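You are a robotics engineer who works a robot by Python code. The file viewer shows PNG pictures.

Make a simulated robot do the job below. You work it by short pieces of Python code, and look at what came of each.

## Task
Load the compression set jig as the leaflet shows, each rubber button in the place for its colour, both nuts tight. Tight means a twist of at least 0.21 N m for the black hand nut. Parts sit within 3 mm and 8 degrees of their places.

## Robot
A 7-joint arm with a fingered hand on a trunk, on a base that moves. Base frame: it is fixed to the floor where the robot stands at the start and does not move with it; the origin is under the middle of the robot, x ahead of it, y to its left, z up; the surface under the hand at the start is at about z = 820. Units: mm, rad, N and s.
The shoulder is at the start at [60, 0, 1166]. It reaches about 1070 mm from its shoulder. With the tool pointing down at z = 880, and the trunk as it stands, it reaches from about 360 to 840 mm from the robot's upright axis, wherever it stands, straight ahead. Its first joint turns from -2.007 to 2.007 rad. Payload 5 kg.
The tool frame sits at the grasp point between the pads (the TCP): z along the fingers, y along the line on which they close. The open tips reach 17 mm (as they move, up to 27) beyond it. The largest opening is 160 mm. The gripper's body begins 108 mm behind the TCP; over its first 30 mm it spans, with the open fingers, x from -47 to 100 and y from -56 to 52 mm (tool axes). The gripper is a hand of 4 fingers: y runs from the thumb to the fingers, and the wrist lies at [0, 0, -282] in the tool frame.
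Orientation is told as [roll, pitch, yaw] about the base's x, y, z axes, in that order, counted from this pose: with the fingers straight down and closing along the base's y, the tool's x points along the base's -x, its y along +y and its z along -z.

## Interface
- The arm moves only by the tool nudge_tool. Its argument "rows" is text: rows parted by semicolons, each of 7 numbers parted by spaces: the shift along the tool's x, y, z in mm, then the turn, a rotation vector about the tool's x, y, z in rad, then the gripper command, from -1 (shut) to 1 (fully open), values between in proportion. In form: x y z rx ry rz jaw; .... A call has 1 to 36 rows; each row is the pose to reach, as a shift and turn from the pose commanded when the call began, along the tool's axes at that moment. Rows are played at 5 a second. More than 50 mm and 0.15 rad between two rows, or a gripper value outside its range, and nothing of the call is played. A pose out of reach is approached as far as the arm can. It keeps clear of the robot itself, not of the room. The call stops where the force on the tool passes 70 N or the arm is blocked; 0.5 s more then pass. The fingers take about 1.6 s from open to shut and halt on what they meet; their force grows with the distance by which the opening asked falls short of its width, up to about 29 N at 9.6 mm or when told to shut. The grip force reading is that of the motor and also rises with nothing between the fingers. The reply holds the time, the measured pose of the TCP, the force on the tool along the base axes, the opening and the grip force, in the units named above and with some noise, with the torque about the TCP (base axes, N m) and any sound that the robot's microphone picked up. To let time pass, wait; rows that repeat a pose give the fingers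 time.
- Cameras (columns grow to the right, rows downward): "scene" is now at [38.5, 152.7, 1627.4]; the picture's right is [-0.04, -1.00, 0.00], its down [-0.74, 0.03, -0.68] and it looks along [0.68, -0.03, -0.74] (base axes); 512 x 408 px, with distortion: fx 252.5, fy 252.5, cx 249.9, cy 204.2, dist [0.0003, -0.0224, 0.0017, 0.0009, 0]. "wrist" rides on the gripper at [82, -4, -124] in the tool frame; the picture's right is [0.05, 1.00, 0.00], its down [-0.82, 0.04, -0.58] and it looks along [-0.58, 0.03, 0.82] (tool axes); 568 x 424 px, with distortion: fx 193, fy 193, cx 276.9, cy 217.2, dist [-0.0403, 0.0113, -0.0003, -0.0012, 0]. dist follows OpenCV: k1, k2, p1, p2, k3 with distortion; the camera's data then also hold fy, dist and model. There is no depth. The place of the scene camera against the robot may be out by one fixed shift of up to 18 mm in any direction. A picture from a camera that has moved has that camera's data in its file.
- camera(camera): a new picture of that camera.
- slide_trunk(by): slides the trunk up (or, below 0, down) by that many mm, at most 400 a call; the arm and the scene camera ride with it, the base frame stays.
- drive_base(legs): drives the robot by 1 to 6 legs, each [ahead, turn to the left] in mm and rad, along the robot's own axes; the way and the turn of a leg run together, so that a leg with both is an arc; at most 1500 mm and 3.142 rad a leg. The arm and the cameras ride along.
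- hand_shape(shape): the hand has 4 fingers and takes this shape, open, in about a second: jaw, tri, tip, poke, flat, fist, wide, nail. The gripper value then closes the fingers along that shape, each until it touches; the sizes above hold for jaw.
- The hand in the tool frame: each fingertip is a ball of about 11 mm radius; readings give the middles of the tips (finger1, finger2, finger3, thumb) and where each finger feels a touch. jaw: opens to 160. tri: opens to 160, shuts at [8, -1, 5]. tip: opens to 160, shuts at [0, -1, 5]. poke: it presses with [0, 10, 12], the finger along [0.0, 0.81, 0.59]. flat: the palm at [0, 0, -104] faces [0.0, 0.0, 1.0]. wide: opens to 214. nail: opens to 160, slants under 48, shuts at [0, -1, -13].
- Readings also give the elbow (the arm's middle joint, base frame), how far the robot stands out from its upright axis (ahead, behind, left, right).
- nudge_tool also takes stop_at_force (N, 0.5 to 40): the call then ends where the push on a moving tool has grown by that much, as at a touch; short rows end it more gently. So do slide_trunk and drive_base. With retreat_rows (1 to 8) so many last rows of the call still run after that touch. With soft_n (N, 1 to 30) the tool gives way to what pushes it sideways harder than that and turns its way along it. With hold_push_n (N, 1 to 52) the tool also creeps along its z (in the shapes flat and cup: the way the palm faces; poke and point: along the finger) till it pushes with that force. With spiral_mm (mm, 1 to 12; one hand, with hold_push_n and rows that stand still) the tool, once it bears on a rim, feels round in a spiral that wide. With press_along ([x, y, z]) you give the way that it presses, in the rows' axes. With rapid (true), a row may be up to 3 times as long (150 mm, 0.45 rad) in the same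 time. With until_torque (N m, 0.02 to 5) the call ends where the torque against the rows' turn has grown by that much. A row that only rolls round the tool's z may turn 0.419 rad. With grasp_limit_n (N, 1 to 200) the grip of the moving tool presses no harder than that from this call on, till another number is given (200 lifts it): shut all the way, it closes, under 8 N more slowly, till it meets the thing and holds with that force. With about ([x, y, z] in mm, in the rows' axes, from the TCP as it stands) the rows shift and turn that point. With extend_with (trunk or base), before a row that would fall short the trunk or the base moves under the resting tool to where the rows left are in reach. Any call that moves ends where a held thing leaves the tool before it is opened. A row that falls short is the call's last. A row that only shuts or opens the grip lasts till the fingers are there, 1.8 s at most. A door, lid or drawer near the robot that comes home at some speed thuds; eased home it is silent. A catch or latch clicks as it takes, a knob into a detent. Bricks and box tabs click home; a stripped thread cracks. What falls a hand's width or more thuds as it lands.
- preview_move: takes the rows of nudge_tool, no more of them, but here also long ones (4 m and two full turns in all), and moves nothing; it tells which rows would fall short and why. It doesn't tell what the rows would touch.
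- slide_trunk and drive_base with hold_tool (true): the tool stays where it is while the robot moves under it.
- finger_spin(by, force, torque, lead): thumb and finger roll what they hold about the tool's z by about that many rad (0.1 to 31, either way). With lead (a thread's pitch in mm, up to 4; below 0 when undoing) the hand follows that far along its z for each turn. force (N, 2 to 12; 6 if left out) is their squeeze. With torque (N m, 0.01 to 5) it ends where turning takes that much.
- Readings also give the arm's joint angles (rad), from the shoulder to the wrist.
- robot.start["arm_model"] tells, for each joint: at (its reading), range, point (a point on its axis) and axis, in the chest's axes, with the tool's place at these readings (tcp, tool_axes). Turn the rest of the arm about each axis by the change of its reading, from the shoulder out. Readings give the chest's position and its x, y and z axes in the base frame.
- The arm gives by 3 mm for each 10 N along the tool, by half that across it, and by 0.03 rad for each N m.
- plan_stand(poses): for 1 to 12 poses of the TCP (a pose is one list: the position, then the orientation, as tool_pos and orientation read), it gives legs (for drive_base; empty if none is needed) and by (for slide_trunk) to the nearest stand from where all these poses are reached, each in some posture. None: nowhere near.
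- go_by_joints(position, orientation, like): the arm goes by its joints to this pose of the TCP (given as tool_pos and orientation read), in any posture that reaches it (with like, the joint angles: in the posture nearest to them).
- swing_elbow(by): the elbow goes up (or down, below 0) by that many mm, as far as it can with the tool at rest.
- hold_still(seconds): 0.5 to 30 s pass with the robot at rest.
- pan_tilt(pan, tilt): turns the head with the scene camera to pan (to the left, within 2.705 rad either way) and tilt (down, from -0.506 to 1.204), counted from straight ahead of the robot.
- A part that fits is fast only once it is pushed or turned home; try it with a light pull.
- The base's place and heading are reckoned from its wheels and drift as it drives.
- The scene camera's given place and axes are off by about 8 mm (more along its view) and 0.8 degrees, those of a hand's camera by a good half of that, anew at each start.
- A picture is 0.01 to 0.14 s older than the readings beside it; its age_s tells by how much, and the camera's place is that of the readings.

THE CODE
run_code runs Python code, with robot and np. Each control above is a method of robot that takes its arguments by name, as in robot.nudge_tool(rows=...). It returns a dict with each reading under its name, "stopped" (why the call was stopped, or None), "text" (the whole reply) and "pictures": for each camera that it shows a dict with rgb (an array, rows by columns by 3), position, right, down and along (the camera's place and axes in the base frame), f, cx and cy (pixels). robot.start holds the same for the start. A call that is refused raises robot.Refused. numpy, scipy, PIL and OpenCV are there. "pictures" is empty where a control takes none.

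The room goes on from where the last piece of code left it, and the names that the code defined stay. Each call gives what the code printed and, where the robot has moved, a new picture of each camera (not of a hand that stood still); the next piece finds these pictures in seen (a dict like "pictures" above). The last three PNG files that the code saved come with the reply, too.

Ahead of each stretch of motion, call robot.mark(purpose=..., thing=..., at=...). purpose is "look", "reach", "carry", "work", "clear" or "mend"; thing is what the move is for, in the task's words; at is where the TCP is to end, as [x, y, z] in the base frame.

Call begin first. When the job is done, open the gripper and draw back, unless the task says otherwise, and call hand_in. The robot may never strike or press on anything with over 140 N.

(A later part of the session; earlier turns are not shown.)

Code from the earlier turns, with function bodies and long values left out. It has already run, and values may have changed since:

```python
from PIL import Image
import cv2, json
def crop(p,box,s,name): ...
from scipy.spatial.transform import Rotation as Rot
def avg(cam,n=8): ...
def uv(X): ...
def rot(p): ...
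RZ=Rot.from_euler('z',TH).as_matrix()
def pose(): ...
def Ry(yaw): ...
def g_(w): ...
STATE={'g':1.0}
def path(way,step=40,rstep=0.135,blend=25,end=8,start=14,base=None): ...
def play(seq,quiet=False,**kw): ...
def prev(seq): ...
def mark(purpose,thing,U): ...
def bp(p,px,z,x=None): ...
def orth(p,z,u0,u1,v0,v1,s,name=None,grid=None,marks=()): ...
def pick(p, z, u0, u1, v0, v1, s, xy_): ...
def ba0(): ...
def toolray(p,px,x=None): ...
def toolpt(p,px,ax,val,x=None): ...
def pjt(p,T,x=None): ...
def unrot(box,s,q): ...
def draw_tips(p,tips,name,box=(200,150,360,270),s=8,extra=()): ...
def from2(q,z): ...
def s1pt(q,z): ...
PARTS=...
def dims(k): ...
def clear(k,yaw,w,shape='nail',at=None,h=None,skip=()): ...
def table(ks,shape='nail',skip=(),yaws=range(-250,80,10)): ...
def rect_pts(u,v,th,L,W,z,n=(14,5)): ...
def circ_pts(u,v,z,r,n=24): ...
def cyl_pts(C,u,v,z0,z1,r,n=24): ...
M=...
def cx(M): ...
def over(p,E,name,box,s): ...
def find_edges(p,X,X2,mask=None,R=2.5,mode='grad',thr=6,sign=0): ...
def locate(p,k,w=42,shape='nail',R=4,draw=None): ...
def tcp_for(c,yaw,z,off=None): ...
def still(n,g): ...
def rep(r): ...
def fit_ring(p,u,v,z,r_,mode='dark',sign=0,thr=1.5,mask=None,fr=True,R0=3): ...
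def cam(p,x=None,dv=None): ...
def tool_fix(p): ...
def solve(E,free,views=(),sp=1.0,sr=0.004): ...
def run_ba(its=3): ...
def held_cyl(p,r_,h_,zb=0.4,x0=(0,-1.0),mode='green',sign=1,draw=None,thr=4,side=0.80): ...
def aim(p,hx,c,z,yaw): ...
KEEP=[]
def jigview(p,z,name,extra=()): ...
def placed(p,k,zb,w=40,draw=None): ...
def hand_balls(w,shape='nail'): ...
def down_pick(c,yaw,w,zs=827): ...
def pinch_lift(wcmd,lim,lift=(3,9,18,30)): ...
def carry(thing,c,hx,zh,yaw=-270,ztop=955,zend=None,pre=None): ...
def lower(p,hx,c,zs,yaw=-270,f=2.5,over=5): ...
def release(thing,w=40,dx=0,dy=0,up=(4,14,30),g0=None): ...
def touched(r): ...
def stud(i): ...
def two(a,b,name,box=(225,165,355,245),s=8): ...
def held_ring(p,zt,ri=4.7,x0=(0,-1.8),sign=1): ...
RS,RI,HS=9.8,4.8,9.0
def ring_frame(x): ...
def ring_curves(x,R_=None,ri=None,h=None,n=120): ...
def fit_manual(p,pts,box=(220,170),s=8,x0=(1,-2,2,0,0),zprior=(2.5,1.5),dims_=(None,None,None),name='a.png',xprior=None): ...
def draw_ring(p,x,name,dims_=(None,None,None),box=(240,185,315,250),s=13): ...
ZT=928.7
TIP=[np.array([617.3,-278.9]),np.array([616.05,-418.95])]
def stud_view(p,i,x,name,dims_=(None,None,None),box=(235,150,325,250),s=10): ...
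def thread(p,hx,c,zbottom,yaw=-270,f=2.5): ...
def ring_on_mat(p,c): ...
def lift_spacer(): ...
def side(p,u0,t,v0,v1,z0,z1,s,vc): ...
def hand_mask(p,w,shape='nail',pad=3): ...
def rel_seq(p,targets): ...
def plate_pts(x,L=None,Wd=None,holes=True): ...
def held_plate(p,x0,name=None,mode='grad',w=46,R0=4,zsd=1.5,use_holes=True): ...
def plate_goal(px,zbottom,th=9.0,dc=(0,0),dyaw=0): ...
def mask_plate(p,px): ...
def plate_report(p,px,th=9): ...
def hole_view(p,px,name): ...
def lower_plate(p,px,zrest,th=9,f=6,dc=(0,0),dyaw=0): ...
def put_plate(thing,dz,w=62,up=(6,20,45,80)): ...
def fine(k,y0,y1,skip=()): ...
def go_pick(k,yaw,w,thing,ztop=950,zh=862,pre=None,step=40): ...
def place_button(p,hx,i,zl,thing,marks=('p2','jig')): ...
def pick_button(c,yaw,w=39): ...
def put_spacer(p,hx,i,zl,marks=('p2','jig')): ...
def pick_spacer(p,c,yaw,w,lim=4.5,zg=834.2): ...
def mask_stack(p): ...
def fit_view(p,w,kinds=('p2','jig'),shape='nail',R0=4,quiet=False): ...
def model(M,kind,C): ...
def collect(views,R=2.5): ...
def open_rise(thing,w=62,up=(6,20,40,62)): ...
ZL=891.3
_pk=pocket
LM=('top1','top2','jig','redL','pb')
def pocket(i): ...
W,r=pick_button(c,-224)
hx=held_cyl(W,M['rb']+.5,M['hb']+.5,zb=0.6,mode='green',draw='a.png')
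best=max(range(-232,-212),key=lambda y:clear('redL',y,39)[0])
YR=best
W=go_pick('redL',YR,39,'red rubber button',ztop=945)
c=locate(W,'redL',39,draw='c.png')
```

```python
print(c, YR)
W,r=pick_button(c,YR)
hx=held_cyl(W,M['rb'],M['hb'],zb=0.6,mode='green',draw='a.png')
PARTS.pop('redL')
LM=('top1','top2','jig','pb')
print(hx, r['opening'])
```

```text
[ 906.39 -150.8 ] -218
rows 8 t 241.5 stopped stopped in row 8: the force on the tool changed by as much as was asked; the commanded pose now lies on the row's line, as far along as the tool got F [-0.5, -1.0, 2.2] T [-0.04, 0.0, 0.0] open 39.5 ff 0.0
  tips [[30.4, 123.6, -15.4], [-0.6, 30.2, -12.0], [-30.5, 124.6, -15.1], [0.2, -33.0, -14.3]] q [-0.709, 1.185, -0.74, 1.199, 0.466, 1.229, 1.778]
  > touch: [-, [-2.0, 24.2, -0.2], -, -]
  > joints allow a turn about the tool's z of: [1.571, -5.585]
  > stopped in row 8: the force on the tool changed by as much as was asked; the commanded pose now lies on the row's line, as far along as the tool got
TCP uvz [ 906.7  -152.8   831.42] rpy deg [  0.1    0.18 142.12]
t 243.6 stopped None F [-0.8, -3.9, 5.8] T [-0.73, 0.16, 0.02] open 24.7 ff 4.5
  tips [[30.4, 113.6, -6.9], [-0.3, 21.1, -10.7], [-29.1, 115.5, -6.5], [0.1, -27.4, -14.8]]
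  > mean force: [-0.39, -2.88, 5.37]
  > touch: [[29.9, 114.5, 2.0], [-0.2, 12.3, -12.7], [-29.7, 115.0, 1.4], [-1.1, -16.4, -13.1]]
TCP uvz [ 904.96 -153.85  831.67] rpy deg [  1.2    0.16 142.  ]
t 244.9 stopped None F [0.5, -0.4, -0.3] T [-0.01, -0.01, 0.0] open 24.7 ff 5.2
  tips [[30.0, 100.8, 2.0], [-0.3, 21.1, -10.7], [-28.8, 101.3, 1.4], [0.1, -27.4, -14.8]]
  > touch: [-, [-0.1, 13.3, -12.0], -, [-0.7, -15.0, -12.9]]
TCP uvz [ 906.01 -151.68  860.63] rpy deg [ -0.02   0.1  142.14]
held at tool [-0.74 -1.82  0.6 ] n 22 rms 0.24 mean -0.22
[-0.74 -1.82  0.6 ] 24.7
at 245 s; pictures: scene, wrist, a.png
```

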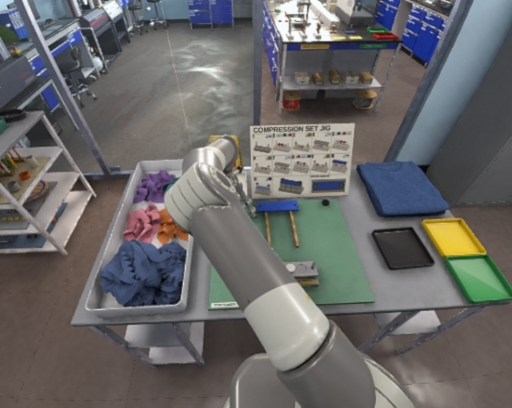

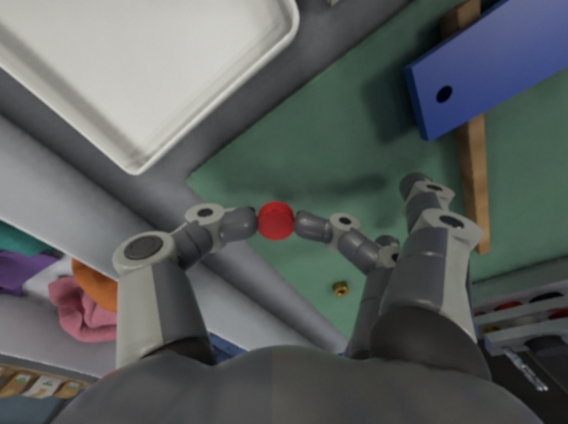

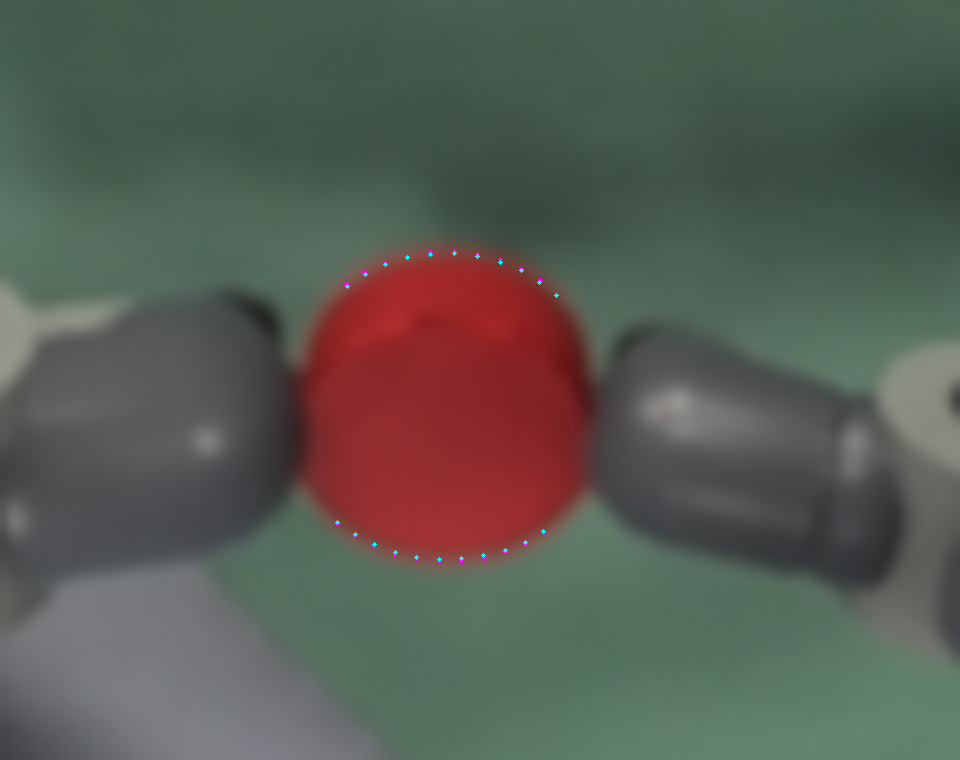

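```python
W=carry('red rubber button',pocket(2),hx,ZL+16)
fit_view(W,28,LM,R0=5)
print(held_cyl(W,M['rb'],M['hb'],zb=0.6,mode='green',draw='a.png'))
import inspect
```

```text
rows 15 t 248.3 stopped None F [-0.3, -0.3, -0.3] T [0.01, -0.01, -0.02] open 24.7 ff 5.1
  tips [[30.2, 99.8, 2.3], [-0.3, 21.1, -10.7], [-30.9, 99.5, 2.1], [0.1, -27.4, -14.8]] q [-0.941, 0.637, -1.14, 2.372, 0.737, 0.84, 1.986]
  > touch: [-, [0.0, 13.4, -12.1], -, [-1.4, -15.7, -12.8]]
  > joints allow a turn about the tool's z of: [1.92, -6.283]
TCP uvz [ 615.3  -386.24  908.84] rpy deg [ 0.1   0.03 90.  ]
view [ 1.44 -0.39 -1.2 ] [0.02 0.21 0.13] [('top2', 21, 0.12), ('jig', 14, 0.19), ('pb', 21, 0.43)]
held at tool [-0.41 -2.25  0.6 ] n 15 rms 0.19 mean 0.06
[-0.41 -2.25  0.6 ]
at 248 s; pictures: scene, wrist, a.png
```

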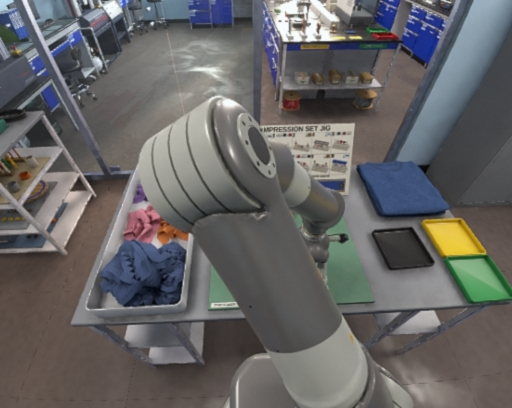

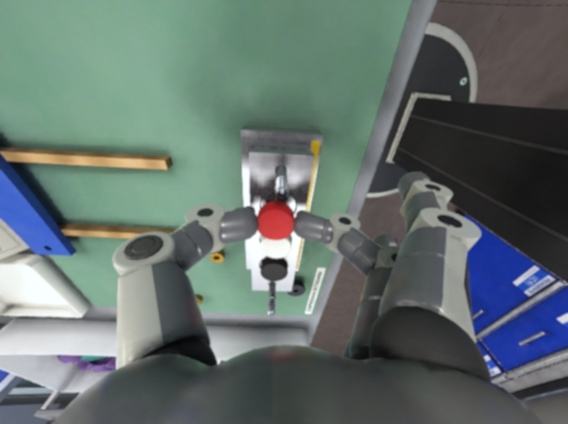

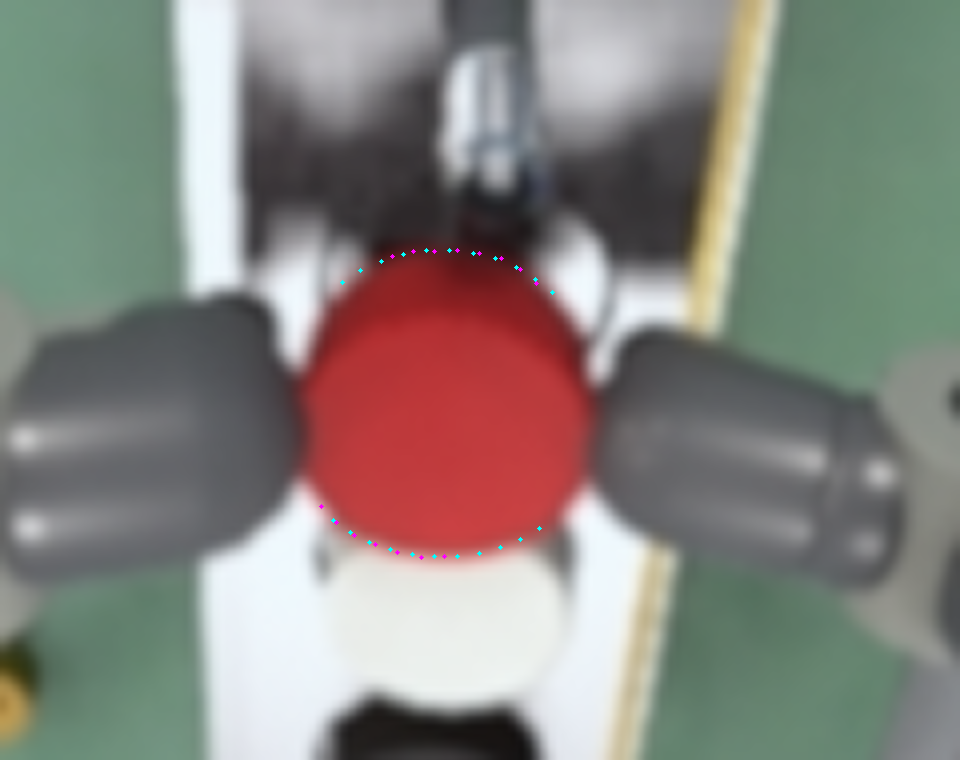

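```python
hx=np.array([-0.55,-2.0,0.6])
W=place_button(W,hx,2,ZL+.3,'red rubber button',LM)
```

```text
shift [ -1.4   -0.01 -16.04]
rows 6 t 249.9 stopped stopped in row 6: the force on the tool changed by as much as was asked; the commanded pose now lies on the row's line, as far along as the tool got F [0.1, -0.6, 1.8] T [0.03, 0.01, 0.03] open 24.8 ff 4.5
  tips [[30.2, 99.8, 2.3], [-0.3, 21.1, -10.7], [-30.9, 99.5, 2.1], [0.1, -27.4, -14.8]] q [-0.904, 0.66, -1.093, 2.375, 0.794, 0.812, 1.955]
  > touch: [-, [0.4, 14.4, -10.6], -, [-1.4, -17.9, -11.5]]
  > joints allow a turn about the tool's z of: [1.92, -6.283]
  > stopped in row 6: the force on the tool changed by as much as was asked; the commanded pose now lies on the row's line, as far along as the tool got
TCP uvz [ 613.52 -387.55  892.58] rpy deg [ 0.18  0.08 89.93]
view [2.34 0.82 0.56] [ 0.08 -0.05  0.17] [('top2', 21, 0.12), ('jig', 6, 0.22), ('pb', 17, 0.27)]
button [ 617.86 -386.18  892.53] pocket [ 617.34 -386.08] tool-frame error [-0.1   0.51  0.  ]
t 252.7 stopped None F [0.0, 0.5, 0.5] T [-0.01, 0.04, -0.04] open 39.7 ff 0.1
  tips [[30.3, 122.6, -14.6], [1.0, 30.5, -11.6], [-30.6, 119.8, -10.8], [0.1, -33.3, -14.2]]
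TCP uvz [ 613.87 -386.07  924.88] rpy deg [ 0.09  0.07 89.99]
view [ 0.78  0.02 -0.41] [0.14 0.16 0.17] [('top2', 21, 0.12), ('jig', 14, 0.14), ('pb', 25, 0.23)]
at 253 s; pictures: scene, wrist, a.png, b.png
```

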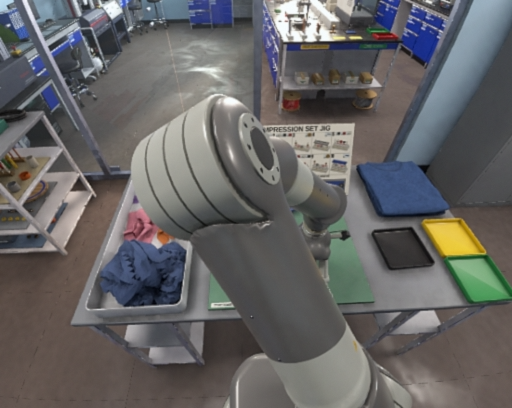

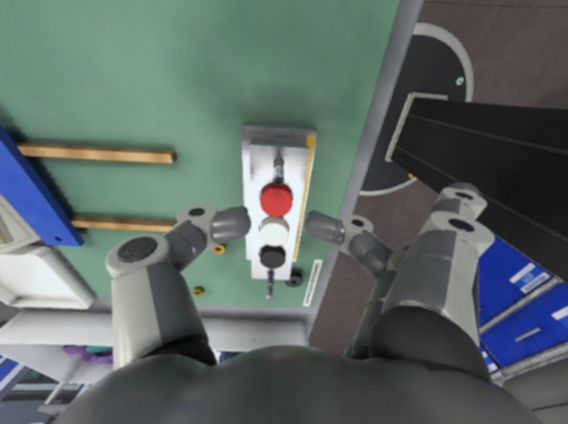

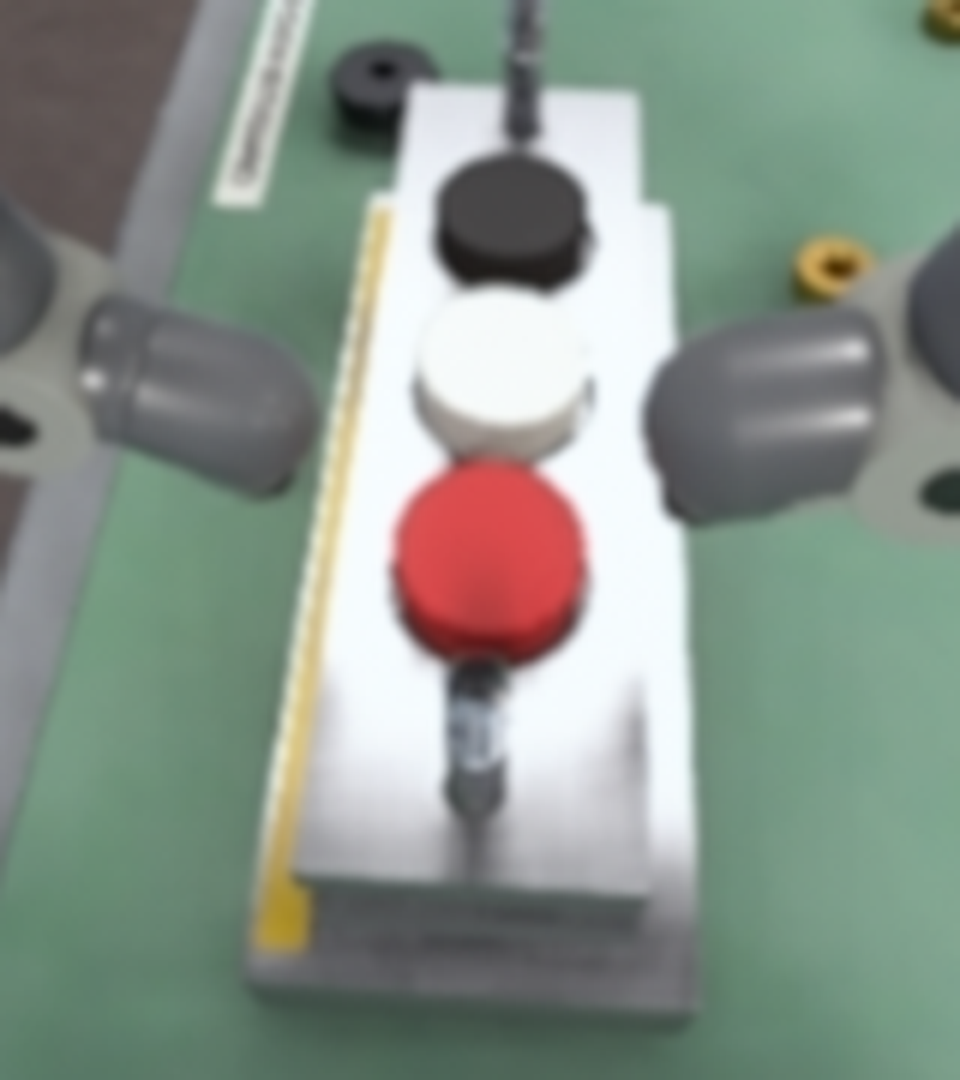

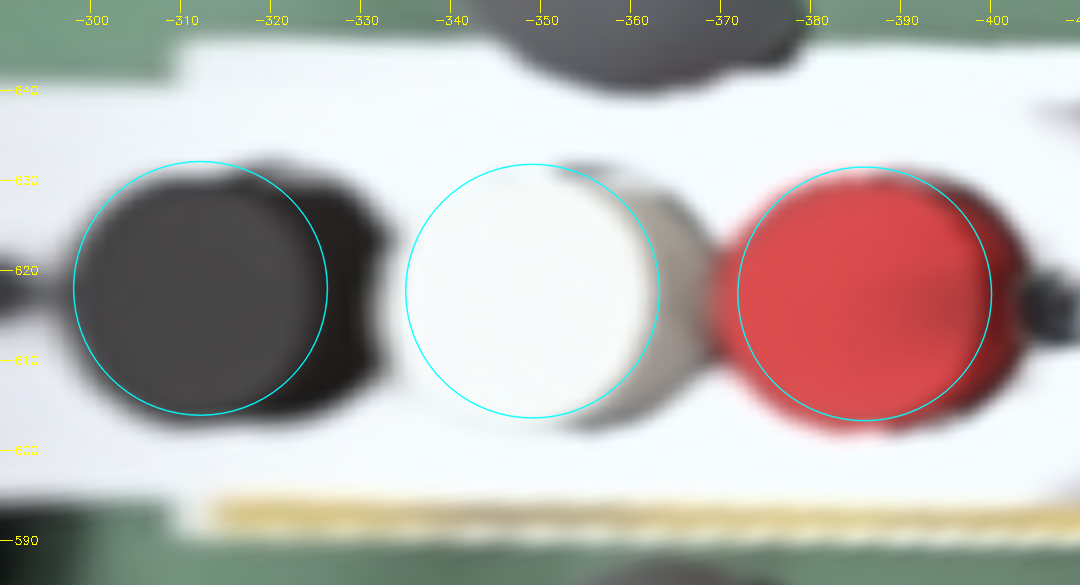

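```python
print(PARTS)
table(['sp3','sp4'],yaws=range(-340,-60,10))
```

```text
{'sp3': [751.8, -144], 'sp4': [699.2, -262.2], 'nutA': [575.8, -197.8], 'nutB': [938.1, -558.2]}
      -340 -330 -320 -310 -300 -290 -280 -270 -260 -250 -240 -230 -220 -210 -200 -190 -180 -170 -160 -150 -140 -130 -120 -110 -100  -90  -80  -70
sp3    -14  -14  -12   -5   10   27   30   30   30   30   17    5   -8   -4    0   -8    1   14   15   19   27   30   30   30   30   30   30   27
sp4      2   -5   -7  -12   -3  -14  -17  -17  -19  -19  -19  -17  -17  -17  -16  -14   -2    5    2   -4   -7  -12  -11   -1  -10  -15  -19  -19
at 253 s; pictures: none, as the robot has not moved
```

```python
fine('sp4',-185,-150)
k='sp3';YS=-270
W=go_pick(k,YS,31,'brass spacer',zh=858,ztop=948)
c=locate(W,k,31,draw='a.png'); c2=ring_on_mat(W,c); print(c,c2)
```

```text
sp4 [(-185, -7, 'jig'), (-182, -1, 'jig'), (-179, -1, 'bat2'), (-176, 1, 'bat2'), (-173, 3, 'bat2'), (-170, 5, 'bat2'), (-167, 8, 'bat1'), (-164, 5, 'bat1'), (-161, 3, 'bat1'), (-158, 1, 'bat1'), (-155, -1, 'bat1'), (-152, -3, 'bat1')]
rows 12 t 255.5 stopped None F [0.5, 0.9, -0.6] T [0.0, -0.03, 0.02] open 31.0 ff 0.1
  tips [[30.6, 124.1, -15.1], [0.8, 26.0, -10.5], [-30.1, 122.3, -12.4], [-0.4, -29.0, -14.4]] q [-1.141, 1.028, -0.997, 1.808, 0.766, 1.124, 2.484]
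  > joints allow a turn about the tool's z of: [1.047, -6.283]
TCP uvz [ 751.69 -142.52  857.94] rpy deg [ 0.07 -0.05 89.99]
sp3 at 751.1 -141.6 was [751.8, -144] n 16 rms 0.76
hole (array([ 751.19, -142.49,    4.43]), 36, 0.2)
[ 751.07 -141.63] [ 751.19 -142.49]
at 255 s; pictures: scene, wrist, a.png
```

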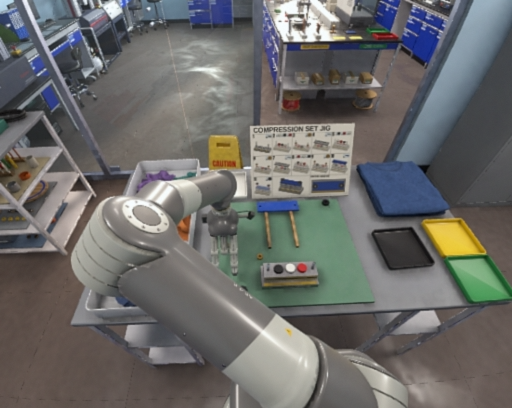

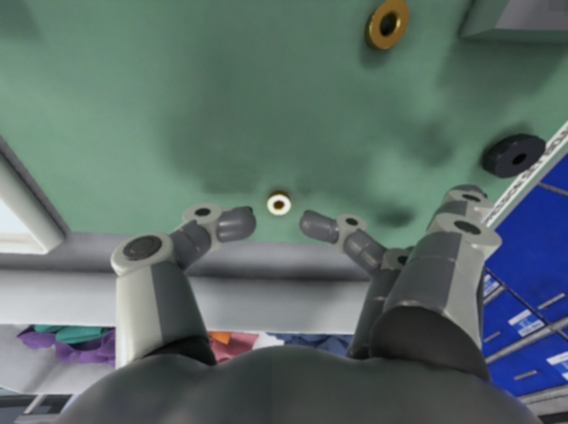

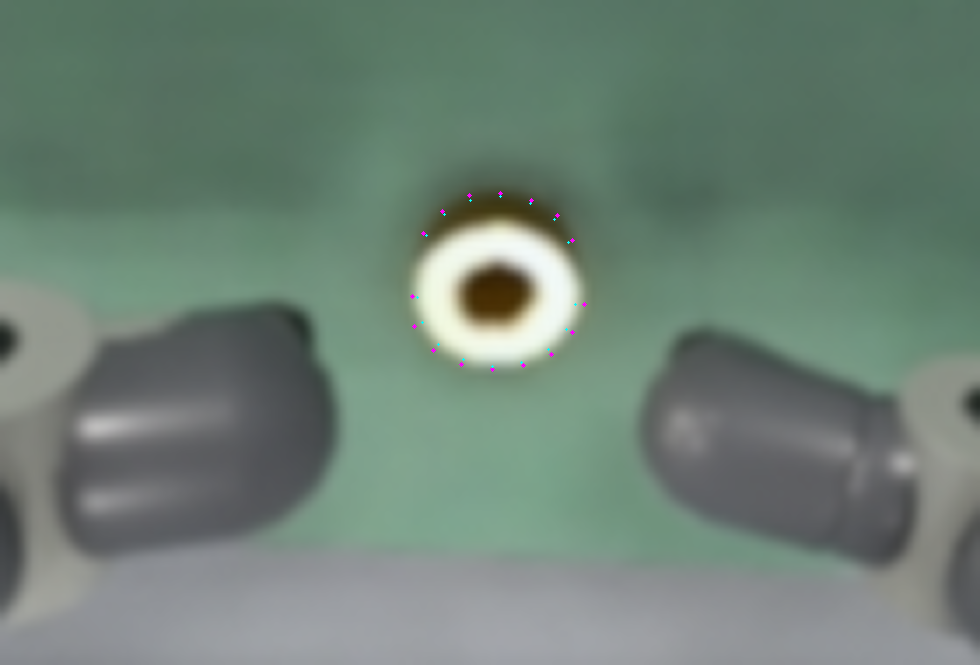

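```python
r,Wq=pick_spacer(W,.3*c+.7*c2,YS,30)
if 11<=r['opening']<=17:
    mark('carry','brass spacer',(*TIP[1],898)); W=lift_spacer()
    hx=np.array([0.3,-2.2,5.5]); draw_ring(W,[*hx,0,0],'a.png'); draw_ring(Wq,None,'b.png')
else:
    draw_ring(Wq,None,'b.png')
```

```text
rows 6 t 258.2 stopped None F [-1.0, -0.8, 4.1] T [-0.21, 0.23, -0.02] open 13.1 ff 4.7
  tips [[30.4, 115.3, -7.5], [-0.1, 14.5, -12.2], [-30.7, 115.7, -6.8], [0.3, -22.0, -15.5]] q [-1.126, 1.061, -0.965, 1.806, 0.81, 1.094, 2.473]
  > touch: [[30.5, 114.9, 2.0], [-1.2, 5.7, -9.9], [-30.5, 116.2, 1.5], [-0.5, -13.2, -8.2]]
  > joints allow a turn about the tool's z of: [0.873, -6.283]
TCP uvz [ 748.29 -142.2   834.28] rpy deg [ 0.32  0.02 90.02]
t 260.2 stopped None F [-0.2, 0.5, 0.0] T [0.01, 0.04, 0.01] open 11.1 ff 4.7
  tips [[29.8, 102.8, 1.3], [-0.1, 14.5, -12.2], [-30.5, 109.2, -2.1], [1.0, -20.8, -13.7]]
  > touch: [-, [-1.8, 6.1, -4.8], -, [1.7, -12.7, -3.6]]
TCP uvz [ 749.27 -142.73  858.55] rpy deg [-0.2  -0.06 90.  ]
at 260 s; pictures: scene, wrist, a.png, b.png
```

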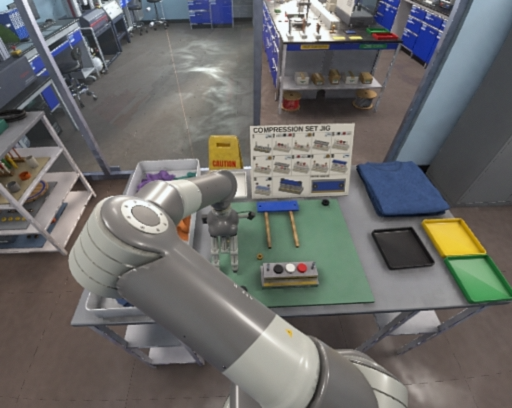

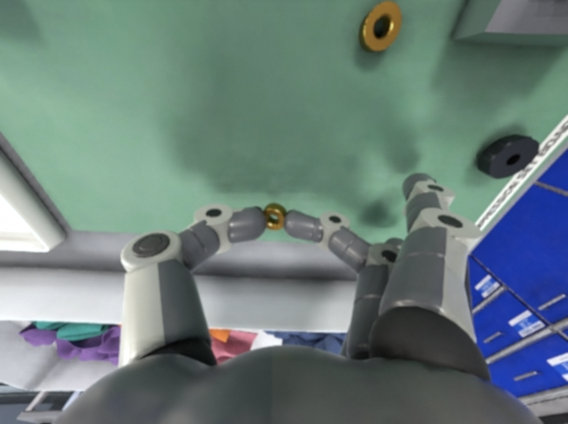

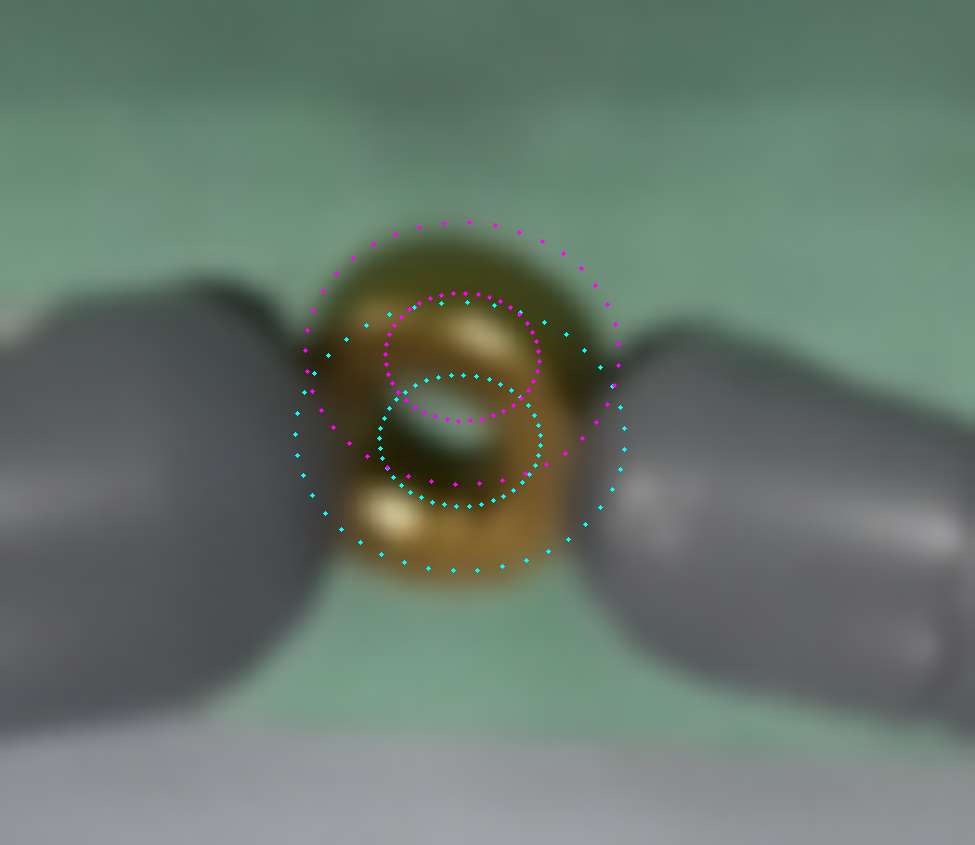

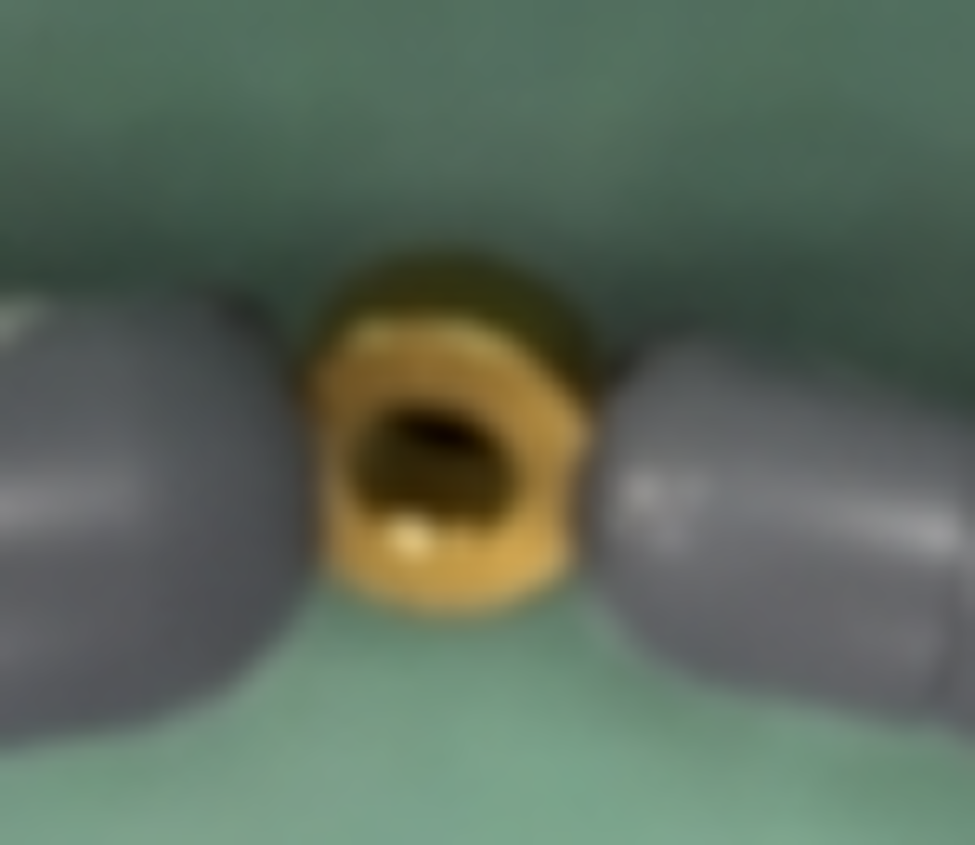

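```python
W=avg('wrist',12);KEEP.append(W)
print({k:M[k] for k in M if k in('rs','hs','ris','zm')})
box=(255,195,295,238);s=24
im=cv2.resize(W['rgb'][box[1]:box[3],box[0]:box[2]],None,fx=s,fy=s,interpolation=cv2.INTER_CUBIC)
im=(255*(im/255.)**.7).astype(np.uint8)
Image.fromarray(im).save('a.png')
```

```text
{'zm': np.float64(831.1958230788599), 'hs': np.float64(8.90885227657531), 'rs': np.float64(9.850160111976914)}
at 260 s; pictures: a.png
```

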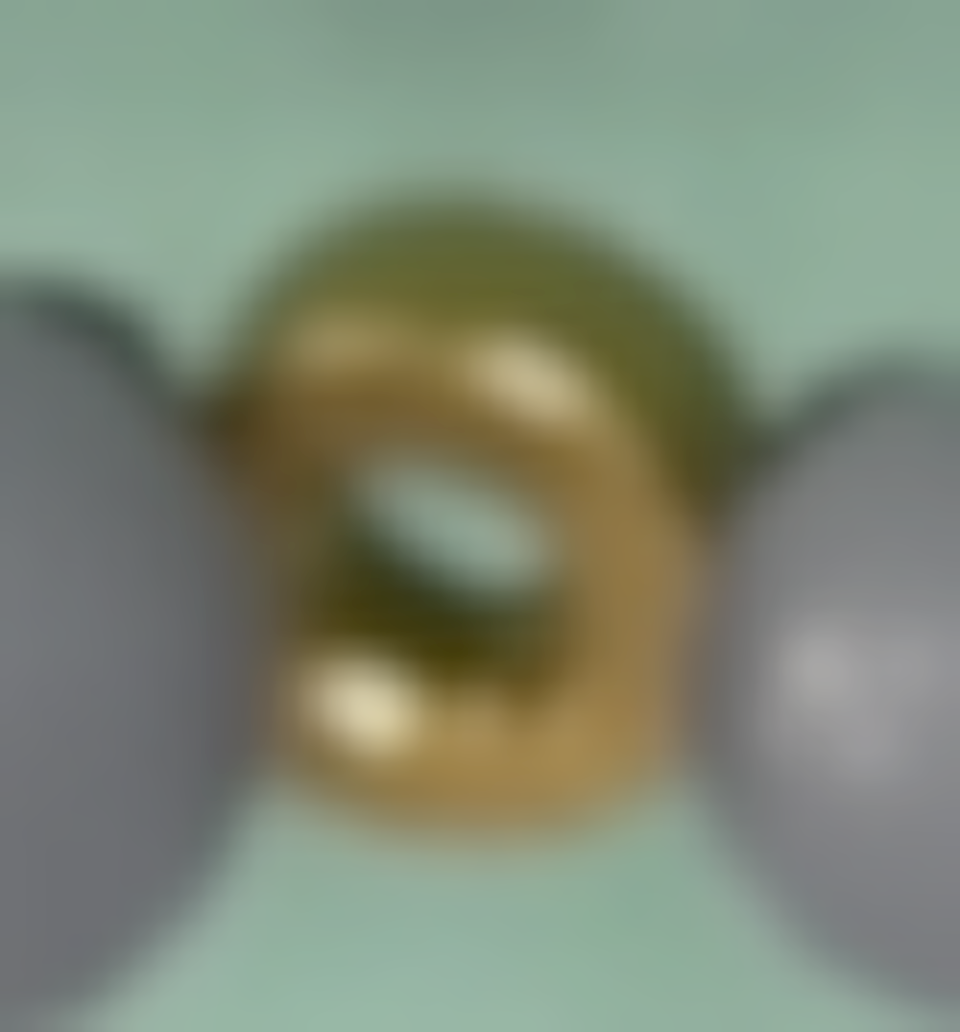

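```python
print(RS,RI,HS)
pts={'bo':[(260,300),(330,228),(440,195),(540,208),(640,262),(720,360),(745,420)],
'to':[(290,800),(380,835),(480,850),(580,835),(660,790),(400,310),(520,335),(610,410),(680,500)],
'ti':[(360,465),(430,445),(520,480),(575,560),(560,660),(470,700),(315,620),(325,520)],
'bi':[(365,505),(420,565),(490,602),(545,595)]}
x=fit_manual(W,pts,box=(255,195),s=24,x0=(0,-2,5,0,0),zprior=(5.5,1.5))
```

```text
9.8 4.8 9.0
bottom centre [-2.51 -2.2   6.64] tilt deg [-12.    -7.57] rms 0.42 sd [0.62 0.17 0.86 1.32 0.96]
at 260 s; pictures: a.png
```

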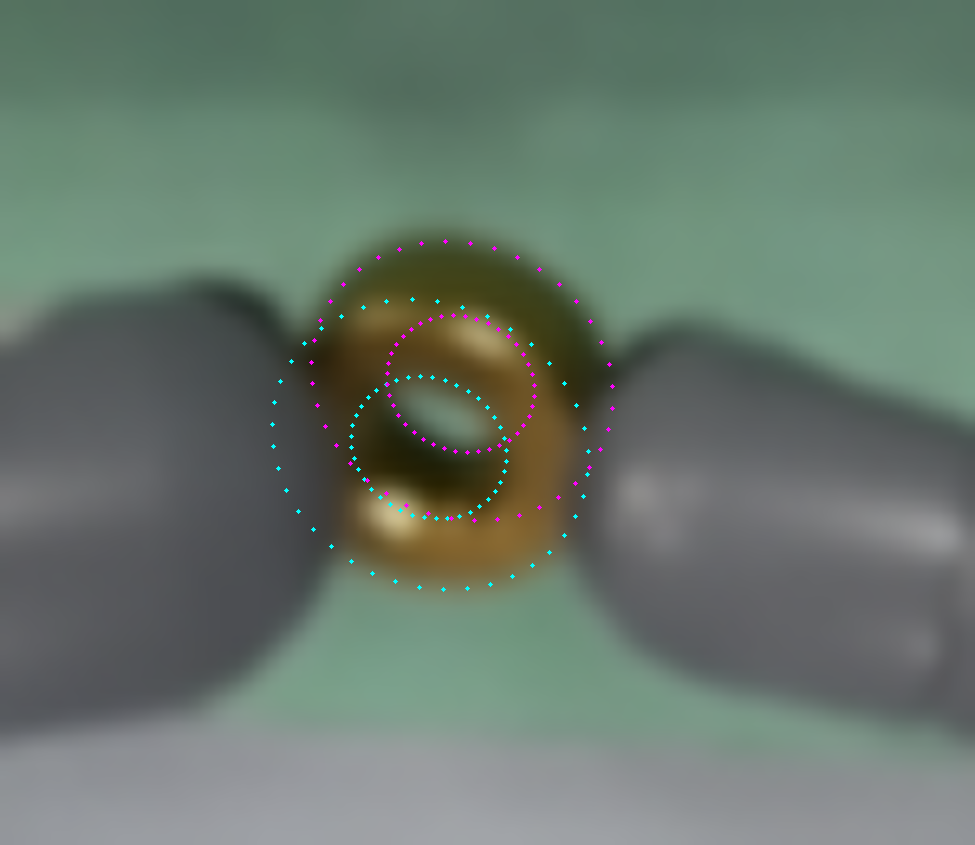

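```python
PARTS.pop('sp3')
hx=x[:3].copy();Q=Rot.from_rotvec([x[3]*.9,x[4]*.9,0]).as_matrix();RT=Ry(-270)@Q.T
t=np.r_[TIP[0],ZT+9]-RZ.T@RT@hx;print(t)
P,R=pose();U=uv(P)
seq=path([((U[0],U[1],953),R,None),((t[0],t[1],955),RT,None),(t,RT,None)],blend=15,step=32,start=10)
mark('carry','brass spacer',(t[0],t[1],900))
r=play(seq);W=avg('wrist',8);KEEP.append(W)
fit_view(W,14,LM)
stud_view(W,0,x,'a.png')
box=(255,195,295,238);s=24
im=cv2.resize(W['rgb'][box[1]:box[3],box[0]:box[2]],None,fx=s,fy=s,interpolation=cv2.INTER_CUBIC)
Image.fromarray((255*(im/255.)**.7).astype(np.uint8)).save('b.png')
```

```text
[ 614.12 -281.03  944.06]
rows 11 t 262.8 stopped None F [0.1, 0.9, -0.5] T [0.01, -0.01, 0.02] open 11.0 ff 4.6
  tips [[29.8, 102.8, 1.3], [-0.1, 14.5, -12.2], [-30.5, 109.2, -2.1], [1.0, -20.8, -13.7]] q [-1.602, 0.649, -1.414, 2.473, 0.775, 0.688, 2.417]
  > touch: [-, [-1.8, 6.6, -4.4], -, [1.6, -12.4, -2.9]]
  > joints allow a turn about the tool's z of: [1.396, -6.283]
TCP uvz [ 611.45 -282.46  945.77] rpy deg [-10.84   6.84  89.26]
view [2.24 0.73 1.07] [-0.03  0.64  0.05] [('top1', 21, 0.13), ('top2', 21, 0.13), ('pb', 38, 0.56)]
at 263 s; pictures: scene, wrist, a.png, b.png
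```

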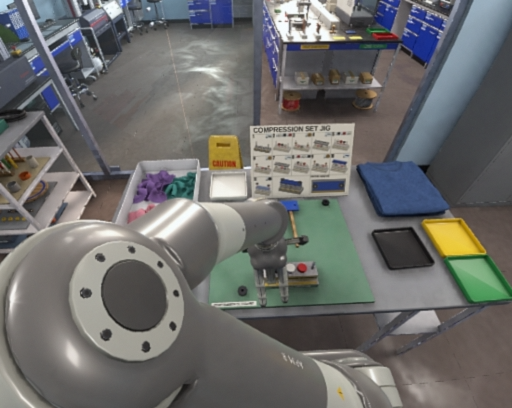

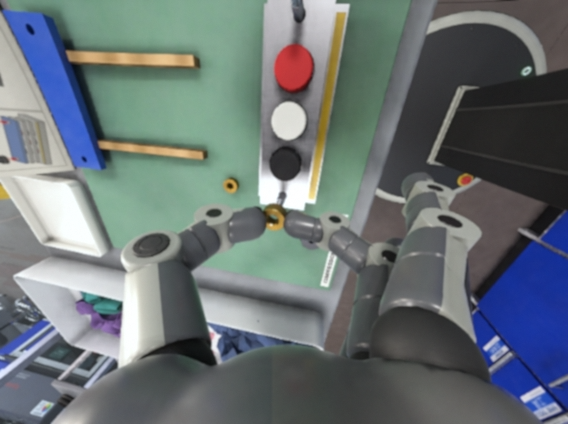

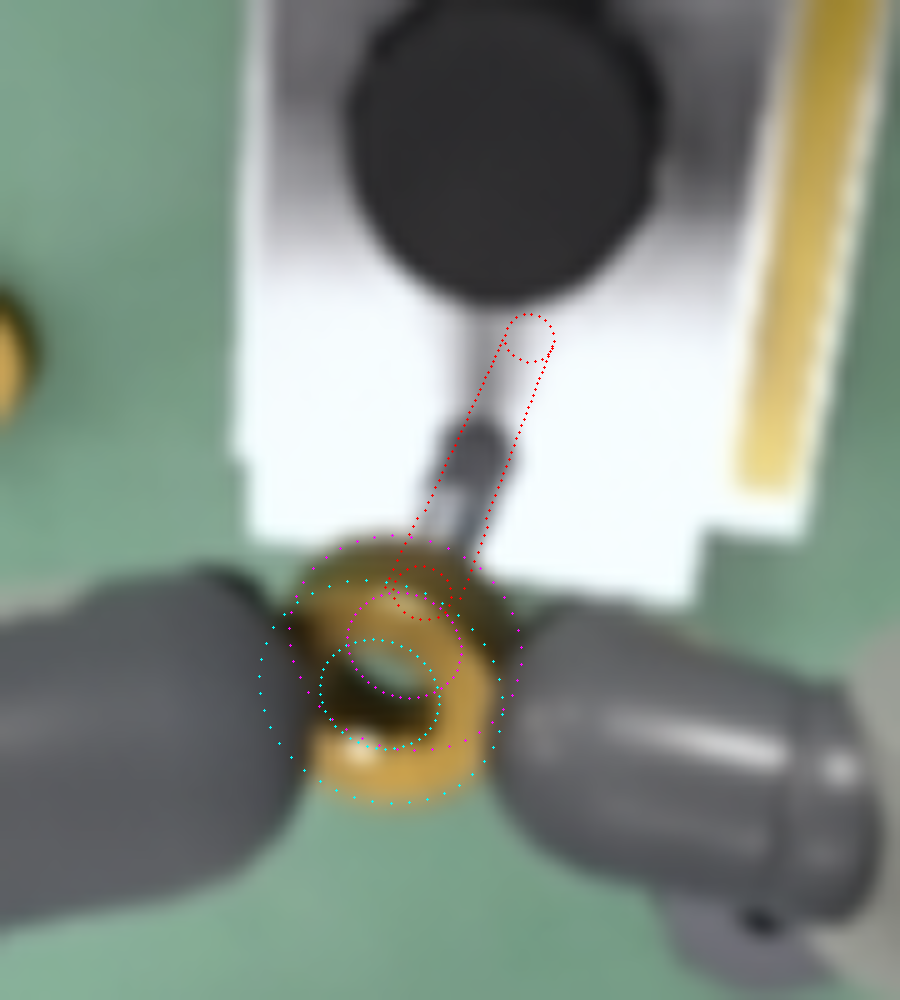

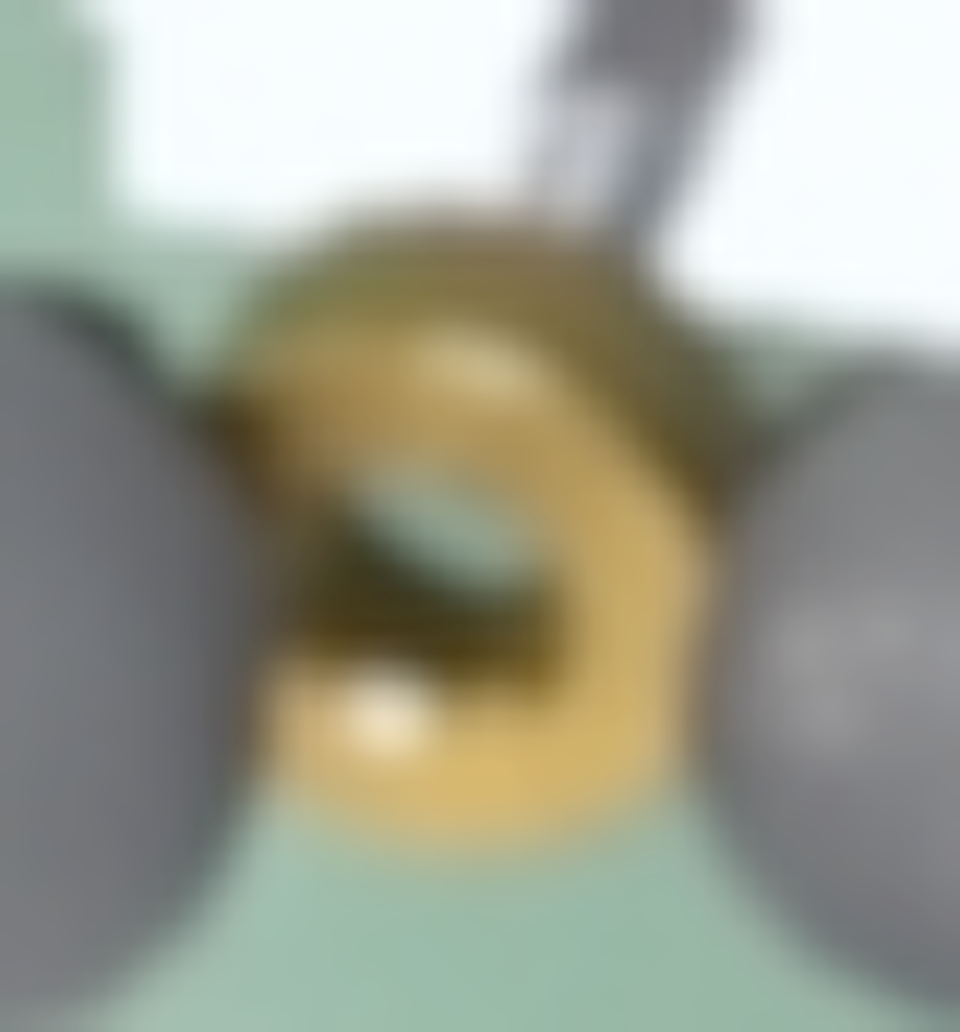

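```python
hx=np.array([-2.3,-2.4,6.0])
Pu,Ru=tool_fix(W);b=Pu+Ru@hx;print('ring bottom',b,'tip',TIP[0])
d=np.r_[TIP[0]-b[:2],0]
zs=[b[2]-2,(b[2]+ZT)/2,ZT+2,ZT-1,ZT-4,ZT-8]+list(np.arange(ZT-13,ZL+4,-5))+[ZL+2.3,ZL-.2,ZL-2.5]
seq=rel_seq(W,[(Pu+d+[0,0,z-b[2]],RZ@Ru,STATE['g']) for z in zs])
r=play(seq,stop_at_force=3.5);q=avg('wrist');KEEP.append(q)
fit_view(q,14,LM,R0=4);Pu,Ru=tool_fix(q);b=Pu+Ru@hx;print('spacer',b,'tip',TIP[0],'rest',ZL)
stud_view(q,0,x,'a.png')
```

```text
ring bottom [ 617.13 -280.14  941.13] tip [ 617.55 -279.3 ]
rows 14 t 266.2 stopped stopped in row 14: the force on the tool changed by as much as was asked; the commanded pose now lies on the row's line, as far along as the tool got F [0.3, 0.2, 1.7] T [0.02, 0.06, -0.01] open 11.6 ff 4.7
  tips [[29.8, 102.8, 1.3], [-0.1, 14.5, -12.2], [-29.9, 111.7, -4.2], [1.0, -20.8, -13.7]] q [-1.422, 0.681, -1.178, 2.477, 1.005, 0.562, 2.306]
  > touch: [-, [-2.9, 10.2, -4.3], -, [-1.4, -13.1, -3.7]]
  > joints allow a turn about the tool's z of: [1.047, -6.283]
  > stopped in row 14: the force on the tool changed by as much as was asked; the commanded pose now lies on the row's line, as far along as the tool got
TCP uvz [ 614.07 -280.02  897.09] rpy deg [-10.74   6.88  89.24]
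view [ 0.53 -0.79 -0.01] [0.06 0.2  0.16] [('top1', 21, 0.08), ('top2', 21, 0.16), ('pb', 21, 0.24)]
spacer [ 618.07 -279.21  891.38] tip [ 617.55 -279.3 ] rest 891.3
at 266 s; pictures: scene, wrist, a.png
```

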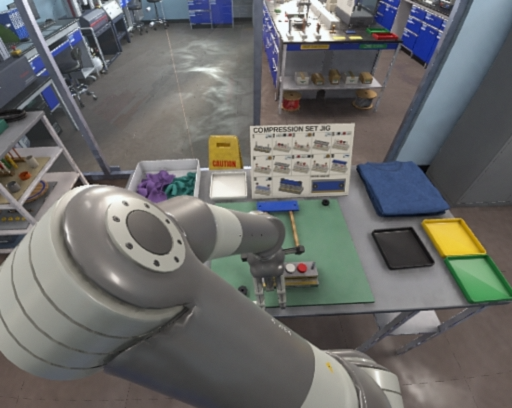

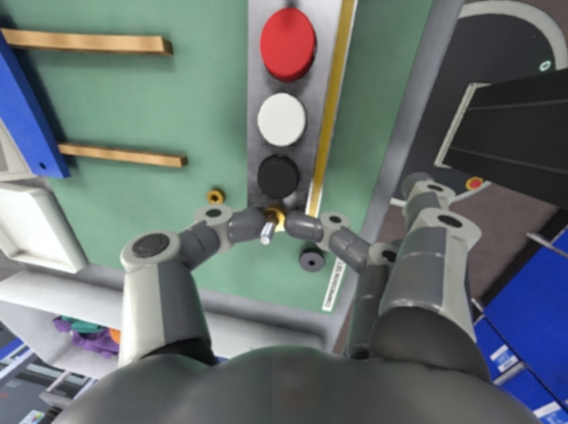

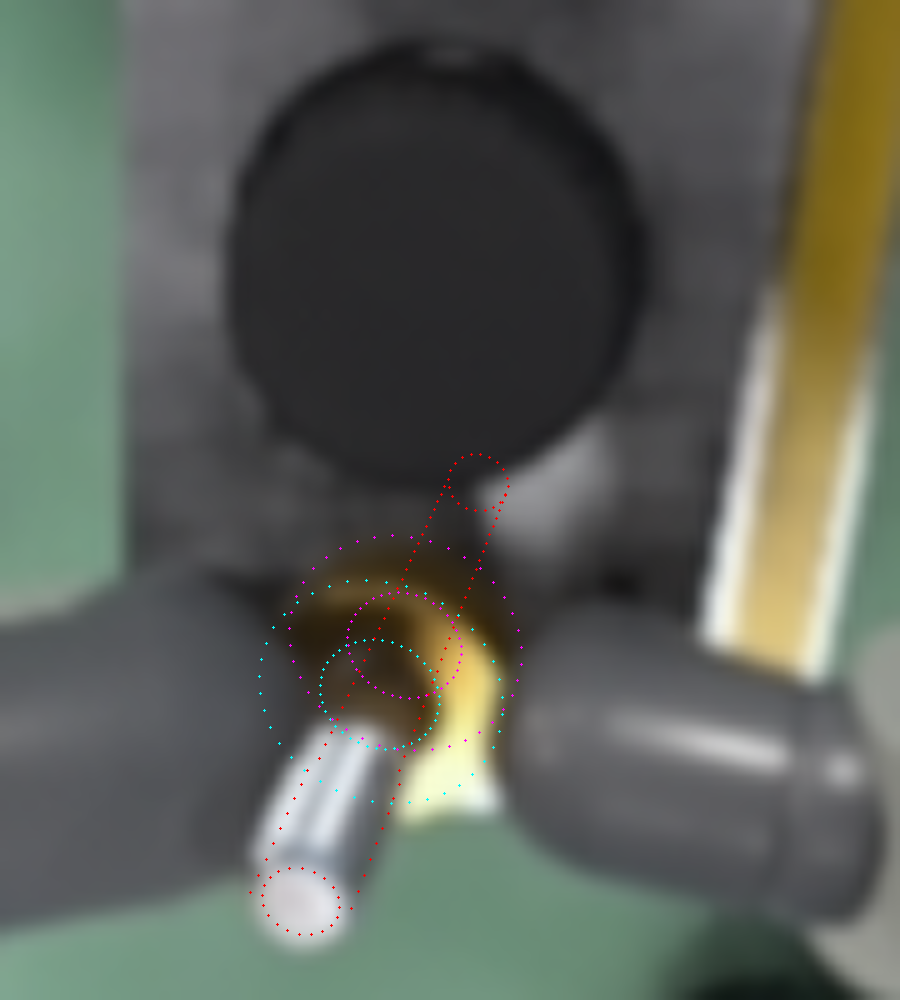

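```python
g=g_(30);mark('clear','brass spacer',(Pu[0],Pu[1],945))
Rn=RZ@Ru;dv=Rot.from_matrix(Rn.T@Ry(-270)).as_rotvec()
tg=[(Pu+[0,0,dz]+f*np.array([1.5,1,0]),Rn@Rot.from_rotvec(dv*f).as_matrix(),g) for dz,f in((0,0),(5,0),(18,.25),(36,.65),(48,1))]
r=play(rel_seq(q,tg));W=avg('wrist');KEEP.append(W)
fit_view(W,30,LM);crop(rot(W),(220,130,360,310),6,'a.png')
```

```text
rows 5 t 268.5 stopped None F [-0.5, 0.1, 0.1] T [-0.02, 0.05, 0.0] open 31.2 ff 0.1
  tips [[29.5, 122.2, -12.8], [0.6, 26.3, -11.5], [-30.4, 122.2, -12.1], [0.7, -28.0, -13.9]] q [-1.342, 0.611, -1.29, 2.346, 0.616, 0.942, 2.314]
  > joints allow a turn about the tool's z of: [1.745, -6.283]
TCP uvz [ 615.13 -280.41  944.67] rpy deg [-0.27 -0.01 89.97]
view [ 1.49 -0.2   0.74] [-0.05  0.23  0.2 ] [('top1', 21, 0.15), ('top2', 21, 0.14), ('jig', 11, 0.27), ('pb', 12, 0.24)]
at 268 s; pictures: scene, wrist, a.png
```

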